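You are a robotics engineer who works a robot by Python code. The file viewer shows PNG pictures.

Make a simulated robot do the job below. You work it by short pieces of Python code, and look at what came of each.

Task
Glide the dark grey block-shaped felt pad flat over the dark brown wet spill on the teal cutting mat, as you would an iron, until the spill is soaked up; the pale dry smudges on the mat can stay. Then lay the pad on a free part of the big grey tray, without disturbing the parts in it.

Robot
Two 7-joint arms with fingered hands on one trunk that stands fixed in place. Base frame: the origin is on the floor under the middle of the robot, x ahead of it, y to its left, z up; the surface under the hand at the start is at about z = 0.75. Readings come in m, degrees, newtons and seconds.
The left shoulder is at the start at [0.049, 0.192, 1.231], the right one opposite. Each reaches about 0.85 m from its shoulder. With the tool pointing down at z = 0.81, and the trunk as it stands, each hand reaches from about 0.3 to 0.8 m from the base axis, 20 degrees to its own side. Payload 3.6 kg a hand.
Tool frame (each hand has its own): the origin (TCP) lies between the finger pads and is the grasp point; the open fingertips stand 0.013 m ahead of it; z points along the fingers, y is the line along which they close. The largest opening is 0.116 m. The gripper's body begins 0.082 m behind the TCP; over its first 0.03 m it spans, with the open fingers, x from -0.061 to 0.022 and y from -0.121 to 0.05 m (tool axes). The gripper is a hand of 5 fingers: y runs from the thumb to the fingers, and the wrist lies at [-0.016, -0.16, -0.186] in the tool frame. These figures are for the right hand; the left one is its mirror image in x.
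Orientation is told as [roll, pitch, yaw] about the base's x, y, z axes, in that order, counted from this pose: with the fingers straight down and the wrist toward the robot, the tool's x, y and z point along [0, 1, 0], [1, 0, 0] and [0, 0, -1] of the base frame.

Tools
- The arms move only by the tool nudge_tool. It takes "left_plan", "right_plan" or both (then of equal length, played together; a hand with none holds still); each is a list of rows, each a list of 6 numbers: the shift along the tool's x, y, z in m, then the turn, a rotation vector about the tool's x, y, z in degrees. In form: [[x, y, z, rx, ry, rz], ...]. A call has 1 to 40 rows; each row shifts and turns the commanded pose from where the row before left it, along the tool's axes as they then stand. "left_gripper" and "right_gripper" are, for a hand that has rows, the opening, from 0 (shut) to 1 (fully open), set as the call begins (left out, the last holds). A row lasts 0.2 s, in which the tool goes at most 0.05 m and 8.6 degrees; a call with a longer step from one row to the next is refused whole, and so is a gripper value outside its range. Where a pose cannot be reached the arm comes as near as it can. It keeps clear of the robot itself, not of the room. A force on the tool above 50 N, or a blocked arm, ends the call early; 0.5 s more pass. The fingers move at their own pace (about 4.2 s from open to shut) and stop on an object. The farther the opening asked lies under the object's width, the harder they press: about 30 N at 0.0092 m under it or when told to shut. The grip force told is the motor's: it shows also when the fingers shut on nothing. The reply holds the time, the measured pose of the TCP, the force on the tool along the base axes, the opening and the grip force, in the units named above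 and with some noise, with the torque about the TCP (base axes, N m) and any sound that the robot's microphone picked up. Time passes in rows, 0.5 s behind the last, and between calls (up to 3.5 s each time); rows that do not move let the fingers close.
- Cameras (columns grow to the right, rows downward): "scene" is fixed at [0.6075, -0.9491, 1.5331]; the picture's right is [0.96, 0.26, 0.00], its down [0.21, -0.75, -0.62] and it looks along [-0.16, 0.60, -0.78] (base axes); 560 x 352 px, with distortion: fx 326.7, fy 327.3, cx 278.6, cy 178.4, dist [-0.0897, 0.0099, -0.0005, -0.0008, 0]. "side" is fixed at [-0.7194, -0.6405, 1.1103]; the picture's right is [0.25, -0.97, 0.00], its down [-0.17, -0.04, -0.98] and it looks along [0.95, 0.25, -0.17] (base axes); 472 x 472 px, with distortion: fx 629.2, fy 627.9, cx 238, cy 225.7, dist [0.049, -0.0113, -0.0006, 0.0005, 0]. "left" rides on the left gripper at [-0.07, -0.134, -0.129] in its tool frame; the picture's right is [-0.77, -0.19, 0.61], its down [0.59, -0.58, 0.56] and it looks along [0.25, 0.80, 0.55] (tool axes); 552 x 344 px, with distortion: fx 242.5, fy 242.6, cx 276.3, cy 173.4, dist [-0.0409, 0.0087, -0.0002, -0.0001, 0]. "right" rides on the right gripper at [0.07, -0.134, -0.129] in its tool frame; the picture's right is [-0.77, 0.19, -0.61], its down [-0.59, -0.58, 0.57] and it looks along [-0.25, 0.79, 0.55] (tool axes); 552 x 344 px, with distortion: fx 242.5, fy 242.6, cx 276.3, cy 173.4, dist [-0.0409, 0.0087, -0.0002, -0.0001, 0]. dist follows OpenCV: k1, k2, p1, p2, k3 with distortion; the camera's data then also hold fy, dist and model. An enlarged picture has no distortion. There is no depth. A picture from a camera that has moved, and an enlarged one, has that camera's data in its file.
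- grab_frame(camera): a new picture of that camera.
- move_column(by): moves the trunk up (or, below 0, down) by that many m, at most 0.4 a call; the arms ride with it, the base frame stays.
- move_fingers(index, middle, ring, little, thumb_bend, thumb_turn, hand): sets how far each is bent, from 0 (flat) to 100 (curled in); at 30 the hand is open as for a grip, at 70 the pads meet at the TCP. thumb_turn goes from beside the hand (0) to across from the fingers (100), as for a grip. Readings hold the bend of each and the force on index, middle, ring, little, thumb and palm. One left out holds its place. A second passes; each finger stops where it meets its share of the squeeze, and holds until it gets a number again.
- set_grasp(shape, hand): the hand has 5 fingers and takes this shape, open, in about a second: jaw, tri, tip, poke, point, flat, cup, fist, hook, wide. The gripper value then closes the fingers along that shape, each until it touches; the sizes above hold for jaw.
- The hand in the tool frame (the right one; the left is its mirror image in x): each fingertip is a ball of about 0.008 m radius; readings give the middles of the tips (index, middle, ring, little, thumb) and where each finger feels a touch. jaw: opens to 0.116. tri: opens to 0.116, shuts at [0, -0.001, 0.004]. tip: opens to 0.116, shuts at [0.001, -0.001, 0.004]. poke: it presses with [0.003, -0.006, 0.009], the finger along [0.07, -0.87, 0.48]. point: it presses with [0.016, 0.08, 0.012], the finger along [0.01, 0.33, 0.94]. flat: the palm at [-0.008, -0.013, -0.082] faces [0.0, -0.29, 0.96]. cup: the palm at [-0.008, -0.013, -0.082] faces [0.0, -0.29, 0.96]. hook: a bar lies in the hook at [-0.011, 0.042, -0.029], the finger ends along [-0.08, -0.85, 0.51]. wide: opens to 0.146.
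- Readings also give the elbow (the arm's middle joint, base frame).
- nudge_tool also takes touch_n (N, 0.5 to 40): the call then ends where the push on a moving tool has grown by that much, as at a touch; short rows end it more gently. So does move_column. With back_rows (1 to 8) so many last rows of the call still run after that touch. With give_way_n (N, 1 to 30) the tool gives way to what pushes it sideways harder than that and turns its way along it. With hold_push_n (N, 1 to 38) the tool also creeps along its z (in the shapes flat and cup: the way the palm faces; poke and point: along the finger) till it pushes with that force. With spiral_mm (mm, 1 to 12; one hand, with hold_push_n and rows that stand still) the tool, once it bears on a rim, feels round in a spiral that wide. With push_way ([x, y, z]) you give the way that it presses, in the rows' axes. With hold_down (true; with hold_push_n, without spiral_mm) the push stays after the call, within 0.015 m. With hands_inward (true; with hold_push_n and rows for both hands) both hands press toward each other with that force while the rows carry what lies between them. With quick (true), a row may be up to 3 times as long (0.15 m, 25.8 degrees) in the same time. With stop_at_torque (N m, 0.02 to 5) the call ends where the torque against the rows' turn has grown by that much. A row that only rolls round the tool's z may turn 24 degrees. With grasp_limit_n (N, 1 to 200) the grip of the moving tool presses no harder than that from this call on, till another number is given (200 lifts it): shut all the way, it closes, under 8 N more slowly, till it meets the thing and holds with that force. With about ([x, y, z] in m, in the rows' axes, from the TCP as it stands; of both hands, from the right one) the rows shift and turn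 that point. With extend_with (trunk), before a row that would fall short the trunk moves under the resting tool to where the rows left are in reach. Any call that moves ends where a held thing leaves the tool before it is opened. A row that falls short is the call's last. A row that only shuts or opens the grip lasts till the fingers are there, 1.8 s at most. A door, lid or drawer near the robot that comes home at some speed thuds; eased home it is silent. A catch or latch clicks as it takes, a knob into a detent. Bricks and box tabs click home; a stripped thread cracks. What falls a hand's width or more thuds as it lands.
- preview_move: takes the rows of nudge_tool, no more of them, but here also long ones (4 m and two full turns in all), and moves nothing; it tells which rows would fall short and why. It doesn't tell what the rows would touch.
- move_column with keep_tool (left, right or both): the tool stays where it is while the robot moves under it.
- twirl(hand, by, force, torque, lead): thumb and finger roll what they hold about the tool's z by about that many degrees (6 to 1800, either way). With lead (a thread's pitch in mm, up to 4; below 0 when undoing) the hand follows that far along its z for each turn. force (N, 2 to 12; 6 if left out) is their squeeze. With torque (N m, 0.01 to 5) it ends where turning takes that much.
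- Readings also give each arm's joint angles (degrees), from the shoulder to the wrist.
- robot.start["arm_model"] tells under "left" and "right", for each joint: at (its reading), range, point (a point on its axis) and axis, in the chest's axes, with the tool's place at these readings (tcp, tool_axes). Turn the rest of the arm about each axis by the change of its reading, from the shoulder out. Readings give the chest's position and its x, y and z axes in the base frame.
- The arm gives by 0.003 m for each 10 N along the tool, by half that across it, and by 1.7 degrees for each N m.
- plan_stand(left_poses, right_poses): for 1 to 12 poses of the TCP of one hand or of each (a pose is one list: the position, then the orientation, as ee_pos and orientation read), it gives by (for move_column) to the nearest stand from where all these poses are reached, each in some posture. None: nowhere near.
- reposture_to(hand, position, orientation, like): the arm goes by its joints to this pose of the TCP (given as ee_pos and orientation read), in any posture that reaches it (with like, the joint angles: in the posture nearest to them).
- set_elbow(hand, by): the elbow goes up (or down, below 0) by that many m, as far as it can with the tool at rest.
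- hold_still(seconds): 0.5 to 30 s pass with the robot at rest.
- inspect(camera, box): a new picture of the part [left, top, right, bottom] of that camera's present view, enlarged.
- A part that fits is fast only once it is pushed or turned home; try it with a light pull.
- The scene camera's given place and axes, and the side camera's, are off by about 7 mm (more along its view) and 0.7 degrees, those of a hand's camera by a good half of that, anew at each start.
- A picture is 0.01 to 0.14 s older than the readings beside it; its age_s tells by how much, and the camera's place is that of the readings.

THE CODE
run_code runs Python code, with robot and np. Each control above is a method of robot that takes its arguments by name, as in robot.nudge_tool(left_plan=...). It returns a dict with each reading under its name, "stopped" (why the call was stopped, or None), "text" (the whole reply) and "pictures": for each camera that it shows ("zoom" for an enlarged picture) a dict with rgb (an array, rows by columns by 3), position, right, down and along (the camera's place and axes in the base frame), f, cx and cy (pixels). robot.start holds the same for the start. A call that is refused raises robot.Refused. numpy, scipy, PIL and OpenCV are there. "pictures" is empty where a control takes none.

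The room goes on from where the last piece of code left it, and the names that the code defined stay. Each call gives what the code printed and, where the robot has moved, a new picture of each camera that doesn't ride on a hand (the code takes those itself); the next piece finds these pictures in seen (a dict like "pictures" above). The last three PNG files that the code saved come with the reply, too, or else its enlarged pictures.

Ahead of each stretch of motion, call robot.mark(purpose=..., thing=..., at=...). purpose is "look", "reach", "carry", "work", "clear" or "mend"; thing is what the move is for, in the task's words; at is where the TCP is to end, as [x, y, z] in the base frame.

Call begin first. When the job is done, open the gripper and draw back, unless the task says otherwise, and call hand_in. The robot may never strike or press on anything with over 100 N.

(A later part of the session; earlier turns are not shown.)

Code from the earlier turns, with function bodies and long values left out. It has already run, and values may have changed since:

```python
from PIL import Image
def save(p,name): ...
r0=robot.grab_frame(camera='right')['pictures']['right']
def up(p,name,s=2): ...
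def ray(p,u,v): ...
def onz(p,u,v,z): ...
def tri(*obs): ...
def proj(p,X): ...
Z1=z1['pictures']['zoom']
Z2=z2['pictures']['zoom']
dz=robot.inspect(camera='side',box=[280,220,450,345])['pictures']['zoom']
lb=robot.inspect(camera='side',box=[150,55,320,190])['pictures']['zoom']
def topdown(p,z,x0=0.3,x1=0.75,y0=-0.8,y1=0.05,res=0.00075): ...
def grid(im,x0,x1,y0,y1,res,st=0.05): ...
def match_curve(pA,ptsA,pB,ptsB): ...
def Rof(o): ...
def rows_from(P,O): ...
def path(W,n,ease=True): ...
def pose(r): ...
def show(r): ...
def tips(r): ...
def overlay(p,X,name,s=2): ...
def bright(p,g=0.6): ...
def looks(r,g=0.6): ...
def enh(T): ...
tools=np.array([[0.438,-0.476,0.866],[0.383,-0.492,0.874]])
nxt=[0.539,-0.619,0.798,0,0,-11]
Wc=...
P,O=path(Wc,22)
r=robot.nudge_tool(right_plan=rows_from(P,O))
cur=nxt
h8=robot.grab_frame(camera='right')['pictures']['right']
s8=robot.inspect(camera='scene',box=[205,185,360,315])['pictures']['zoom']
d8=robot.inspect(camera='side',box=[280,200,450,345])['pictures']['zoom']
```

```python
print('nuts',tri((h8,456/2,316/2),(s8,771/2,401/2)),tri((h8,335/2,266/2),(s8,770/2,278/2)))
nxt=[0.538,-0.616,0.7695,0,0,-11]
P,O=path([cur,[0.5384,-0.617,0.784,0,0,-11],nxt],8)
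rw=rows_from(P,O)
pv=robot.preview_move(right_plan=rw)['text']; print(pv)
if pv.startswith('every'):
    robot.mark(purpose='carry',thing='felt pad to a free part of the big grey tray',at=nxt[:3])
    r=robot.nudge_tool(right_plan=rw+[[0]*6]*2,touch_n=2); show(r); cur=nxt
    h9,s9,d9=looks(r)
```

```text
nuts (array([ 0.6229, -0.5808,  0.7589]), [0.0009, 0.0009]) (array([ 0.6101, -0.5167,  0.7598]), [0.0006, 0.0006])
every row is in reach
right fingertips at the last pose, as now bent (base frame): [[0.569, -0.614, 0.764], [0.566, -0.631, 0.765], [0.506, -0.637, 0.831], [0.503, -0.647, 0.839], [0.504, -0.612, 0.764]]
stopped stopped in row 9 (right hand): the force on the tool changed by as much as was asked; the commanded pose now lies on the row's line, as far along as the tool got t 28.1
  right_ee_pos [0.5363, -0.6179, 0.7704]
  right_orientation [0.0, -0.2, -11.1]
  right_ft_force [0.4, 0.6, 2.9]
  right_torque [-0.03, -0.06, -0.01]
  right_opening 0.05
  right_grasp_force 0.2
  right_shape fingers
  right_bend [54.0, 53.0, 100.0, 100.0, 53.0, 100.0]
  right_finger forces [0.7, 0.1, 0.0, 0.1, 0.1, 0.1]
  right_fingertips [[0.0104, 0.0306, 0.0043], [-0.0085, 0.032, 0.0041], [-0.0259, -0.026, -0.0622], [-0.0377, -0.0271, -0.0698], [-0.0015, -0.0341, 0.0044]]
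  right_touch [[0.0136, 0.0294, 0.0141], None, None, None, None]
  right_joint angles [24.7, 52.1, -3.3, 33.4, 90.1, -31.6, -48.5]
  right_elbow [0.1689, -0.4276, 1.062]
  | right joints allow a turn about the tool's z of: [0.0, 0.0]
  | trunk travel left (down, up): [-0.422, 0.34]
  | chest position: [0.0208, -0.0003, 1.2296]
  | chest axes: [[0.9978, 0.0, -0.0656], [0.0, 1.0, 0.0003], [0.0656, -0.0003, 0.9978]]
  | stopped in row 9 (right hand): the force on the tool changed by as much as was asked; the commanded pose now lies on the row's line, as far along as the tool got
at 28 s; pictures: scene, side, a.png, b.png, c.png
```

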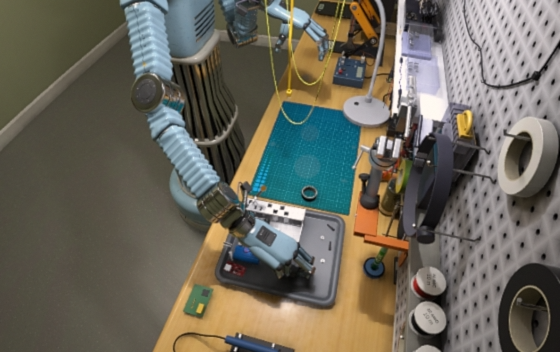

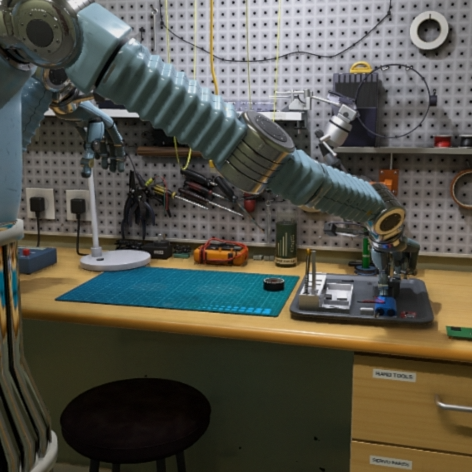

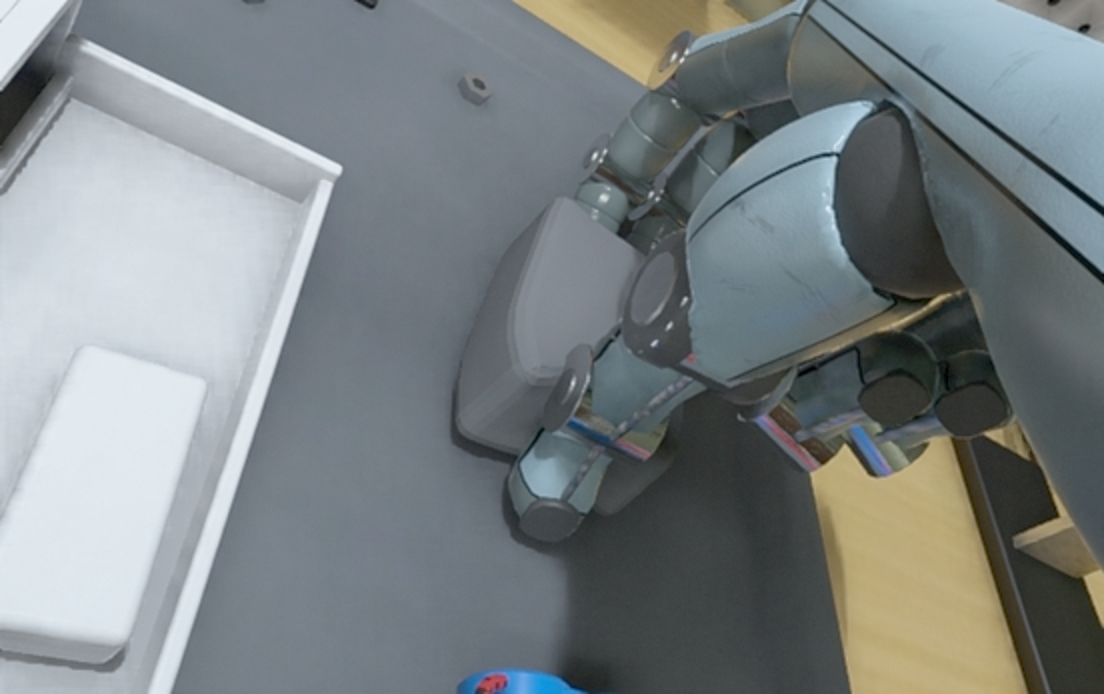

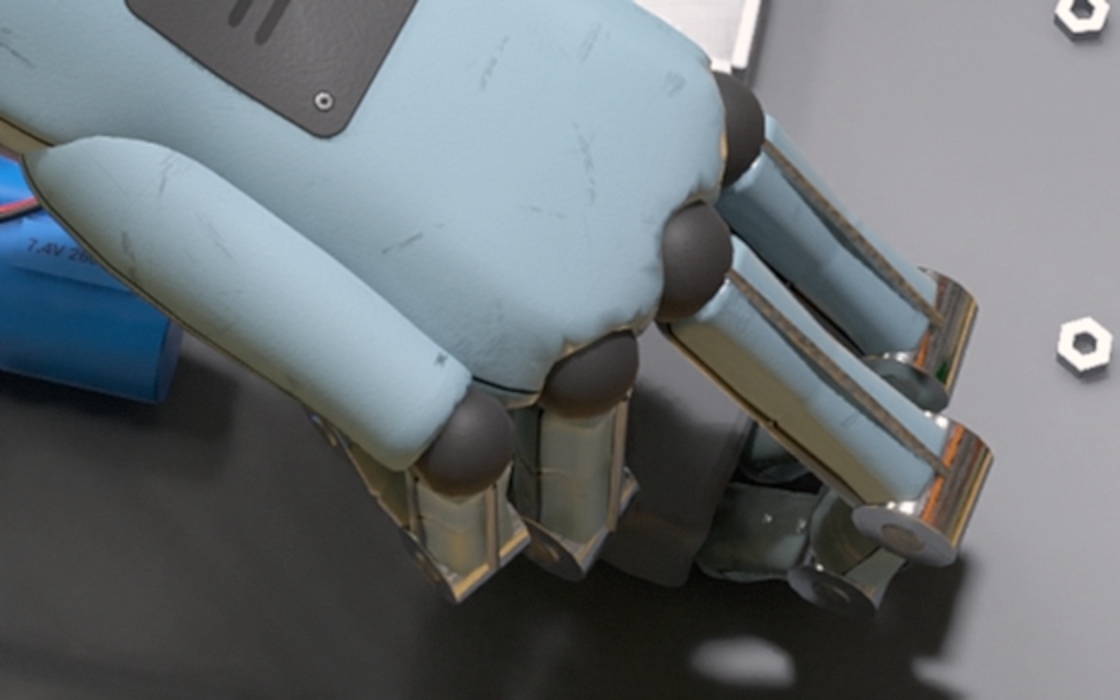

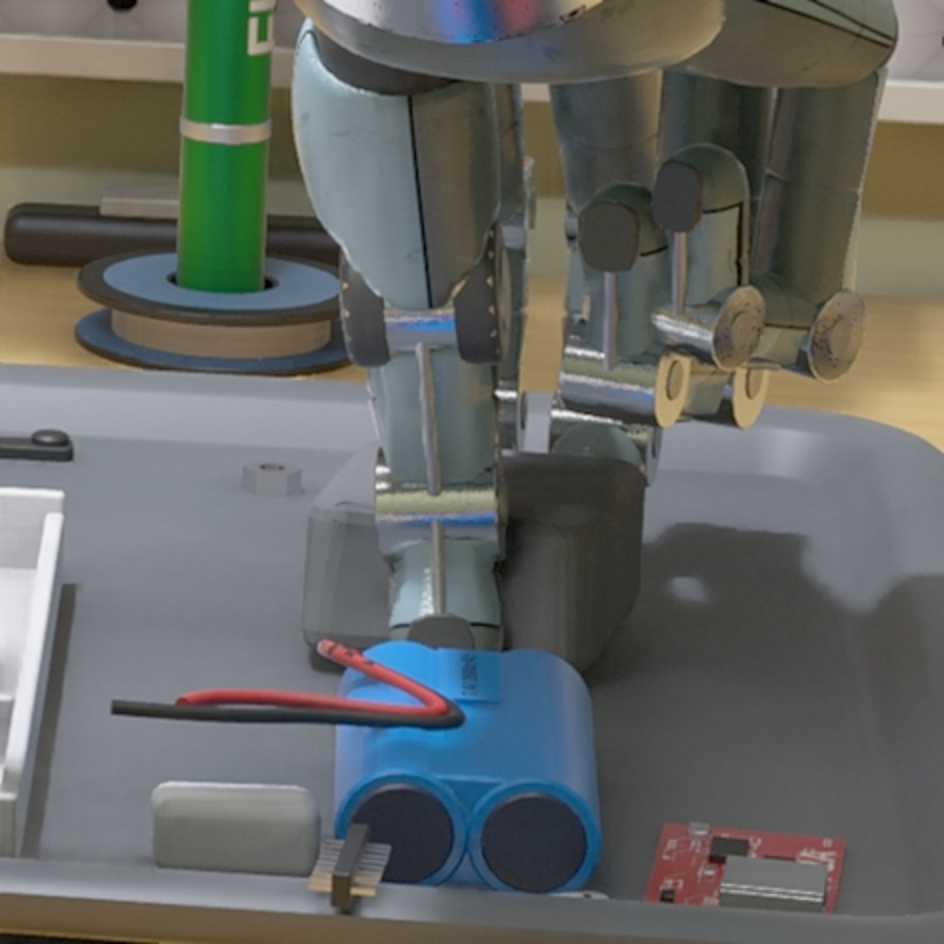

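```python
robot.mark(purpose='clear',thing='felt pad on the big grey tray',at=[0.47,-0.595,0.92])
r=robot.move_fingers(hand='right',index=41,middle=41,thumb_bend=44); show(r)
h10,s10,d10=looks(r)
```

```text
stopped None t 29.4
  right_ee_pos [0.5356, -0.6174, 0.7708]
  right_orientation [-0.1, -0.1, -11.2]
  right_ft_force [-0.1, 0.6, 0.0]
  right_mean force [-0.43, 0.08, 1.01]
  right_torque [0.01, 0.0, -0.01]
  right_opening 0.0815
  right_grasp_force 0.0
  right_shape fingers
  right_bend [41.0, 40.0, 100.0, 100.0, 43.0, 100.0]
  right_finger forces [0.1, 0.0, 0.0, 0.0, 0.0, 0.1]
  right_fingertips [[0.0099, 0.0487, 0.0047], [-0.0101, 0.0516, 0.004], [-0.0259, -0.026, -0.0622], [-0.0377, -0.0271, -0.0698], [-0.003, -0.0464, 0.0048]]
  right_joint angles [24.1, 52.2, -3.5, 34.4, 89.7, -31.4, -47.6]
  right_elbow [0.1702, -0.4269, 1.0614]
  | trunk travel left (down, up): [-0.422, 0.34]
  | chest position: [0.0209, -0.0004, 1.2296]
  | chest axes: [[0.9978, 0.0, -0.0657], [0.0, 1.0, 0.0004], [0.0657, -0.0004, 0.9978]]
at 29 s; pictures: scene, side, a.png, b.png, c.png
```

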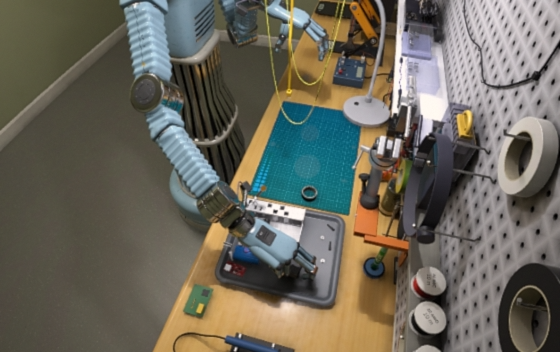

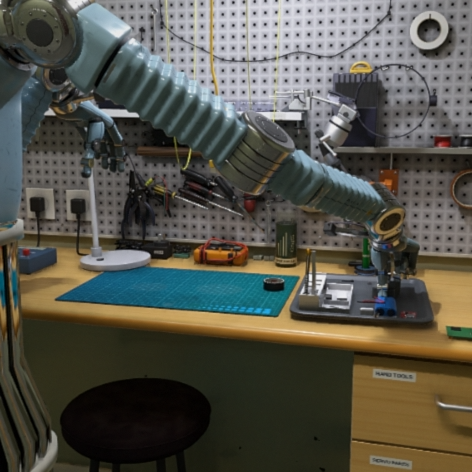

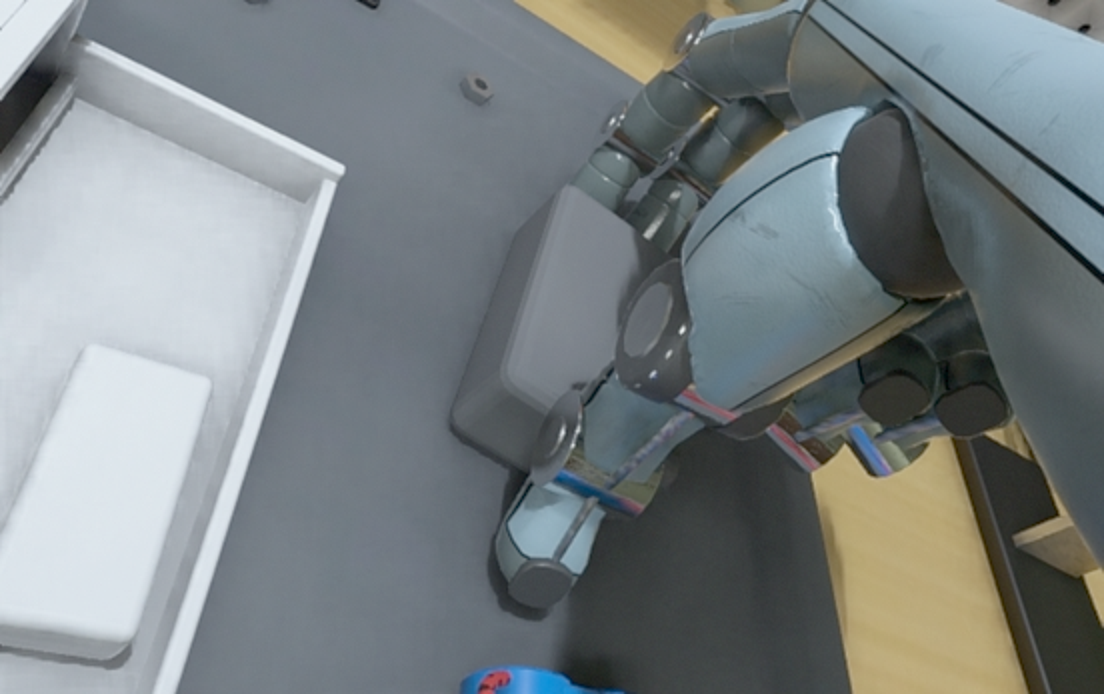

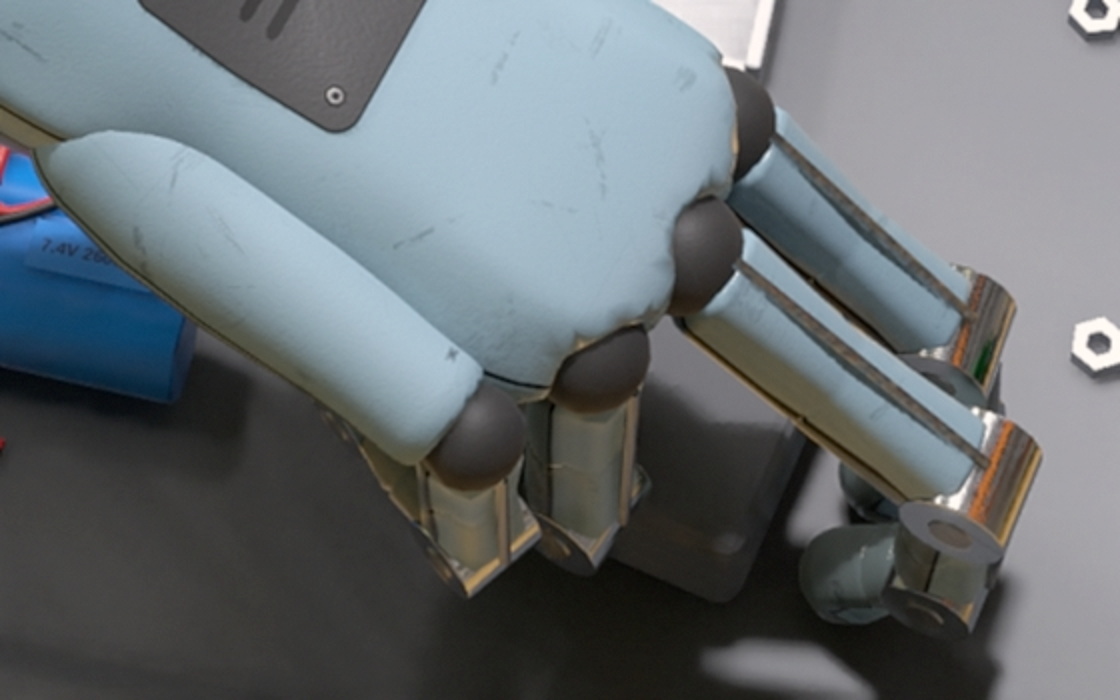

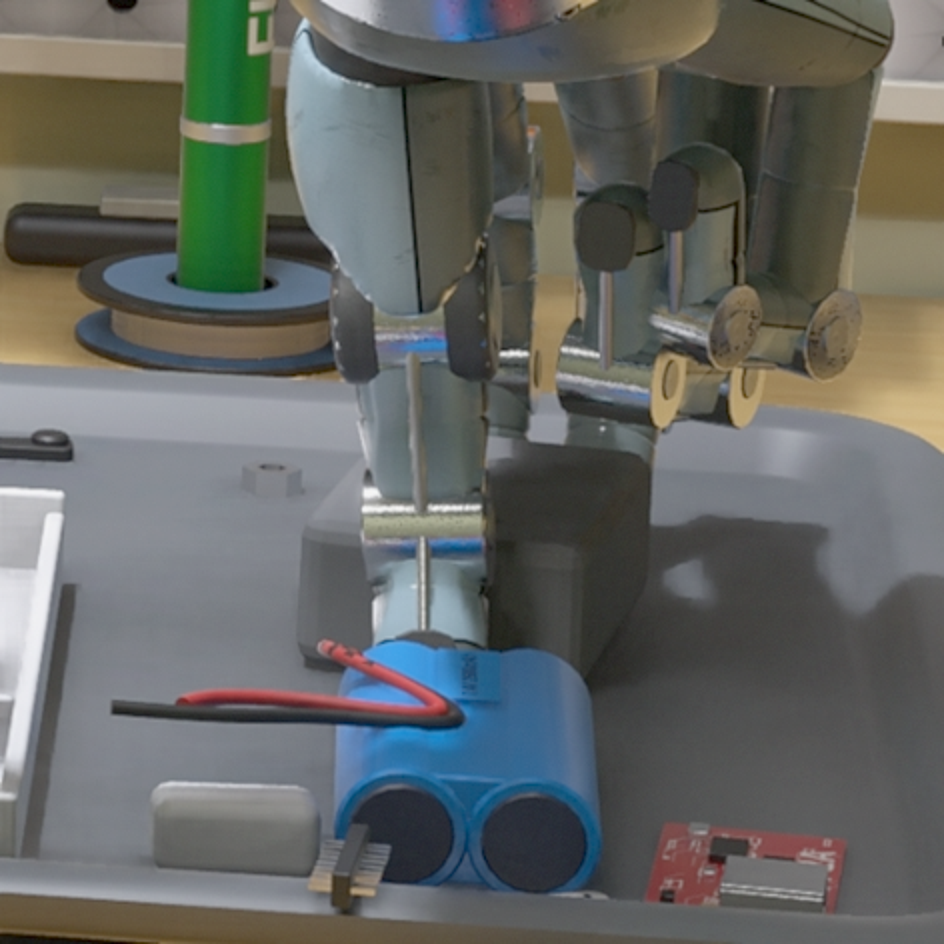

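```python
robot.mark(purpose='clear',thing='felt pad on the big grey tray',at=[0.44,-0.59,0.96])
cur=[0.5358,-0.6172,0.7705,0,0,-11]
P,O=path([cur,[0.5352,-0.6172,0.81,0,0,-11],[0.505,-0.608,0.89,0,0,-11],[0.44,-0.59,0.96,0,0,-11]],13)
rw=rows_from(P,O)
r=robot.nudge_tool(right_plan=rw[:4]); print(r['stopped'],r['right_ee_pos'])
if r['stopped'] is None:
    r=robot.nudge_tool(right_plan=rw[4:],right_gripper=1.0); show(r)
f1=robot.inspect(camera='scene',box=[240,90,380,220])['pictures']['zoom']
f2=robot.inspect(camera='scene',box=[205,185,360,315])['pictures']['zoom']
Image.fromarray(np.vstack([np.hstack([Z1['rgb'],f1['rgb']]),np.hstack([Z2['rgb'],f2['rgb']])]).astype(np.uint8)).save('a.png')
f3=robot.inspect(camera='scene',box=[250,132,310,188])['pictures']['zoom'];up(f3,'b.png')
f4=robot.inspect(camera='side',box=[280,220,450,345])['pictures']['zoom']
Image.fromarray(np.hstack([dz['rgb'],f4['rgb']]).astype(np.uint8)).save('c.png')
```

```text
None [0.5345, -0.616, 0.8264]
stopped None t 33.5
  right_ee_pos [0.4403, -0.5881, 0.9602]
  right_orientation [0.0, -0.2, -11.2]
  right_ft_force [0.4, -0.1, -0.7]
  right_torque [0.03, 0.02, 0.01]
  right_opening 0.1151
  right_grasp_force 0.1
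  right_shape tri
  right_bend [30.0, 30.0, 95.0, 96.0, 26.0, 98.0]
  right_finger forces [0.1, 0.1, 0.0, 0.0, 0.1, 0.0]
  right_fingertips [[0.0086, 0.0658, 0.004], [-0.0091, 0.0653, 0.0045], [-0.0254, -0.0269, -0.0507], [-0.0378, -0.0293, -0.061], [0.0005, -0.0674, 0.0039]]
  right_joint angles [-23.5, 80.6, 18.0, 91.1, 79.8, -33.7, 4.3]
  right_elbow [0.0021, -0.5008, 1.1892]
  | right joints allow a turn about the tool's z of: [0.0, 0.0]
  | trunk travel left (down, up): [-0.422, 0.34]
  | chest position: [0.021, -0.0005, 1.2295]
  | chest axes: [[0.9978, 0.0001, -0.0658], [0.0, 1.0, 0.0005], [0.0658, -0.0005, 0.9978]]
at 34 s; pictures: scene, side, a.png, b.png, c.png
```

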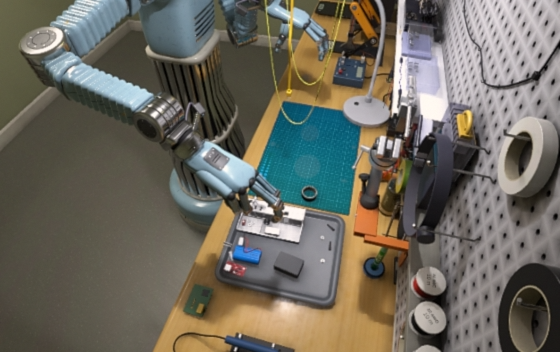

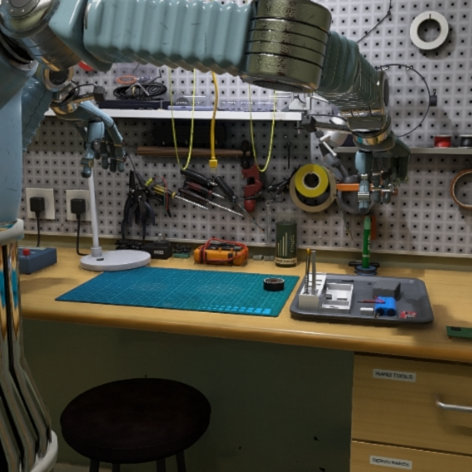

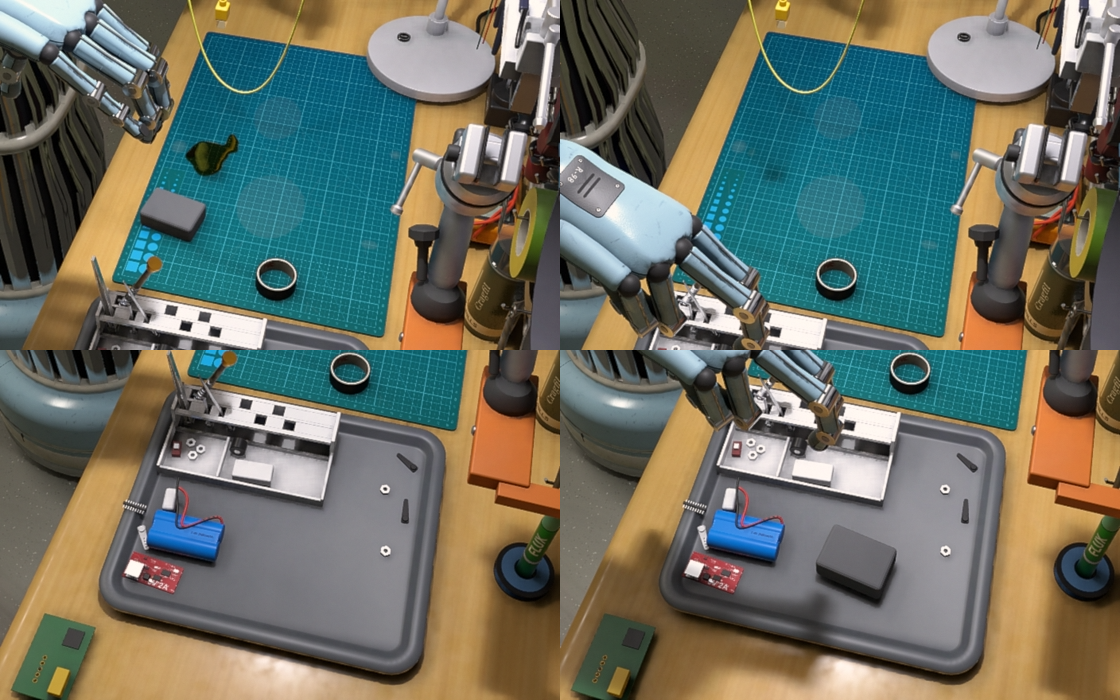

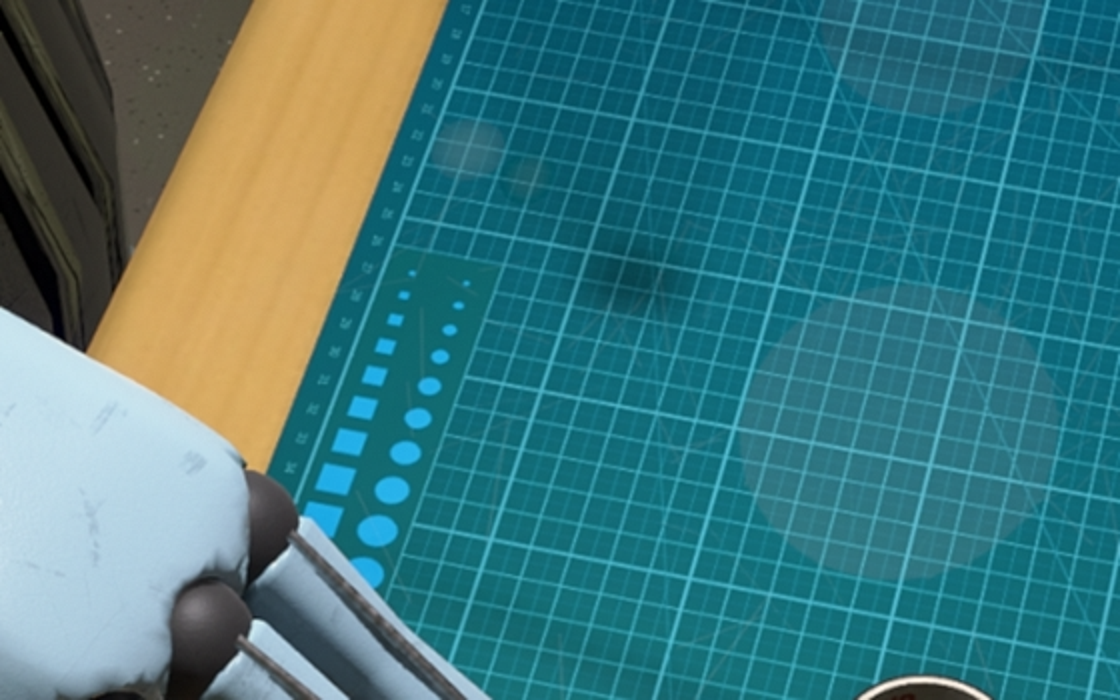

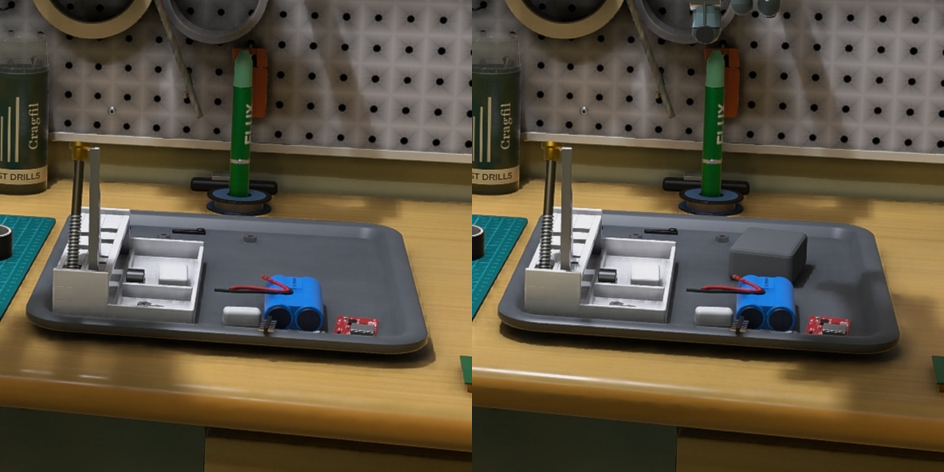

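Request:
hand_in()

```text
Handed in.
```

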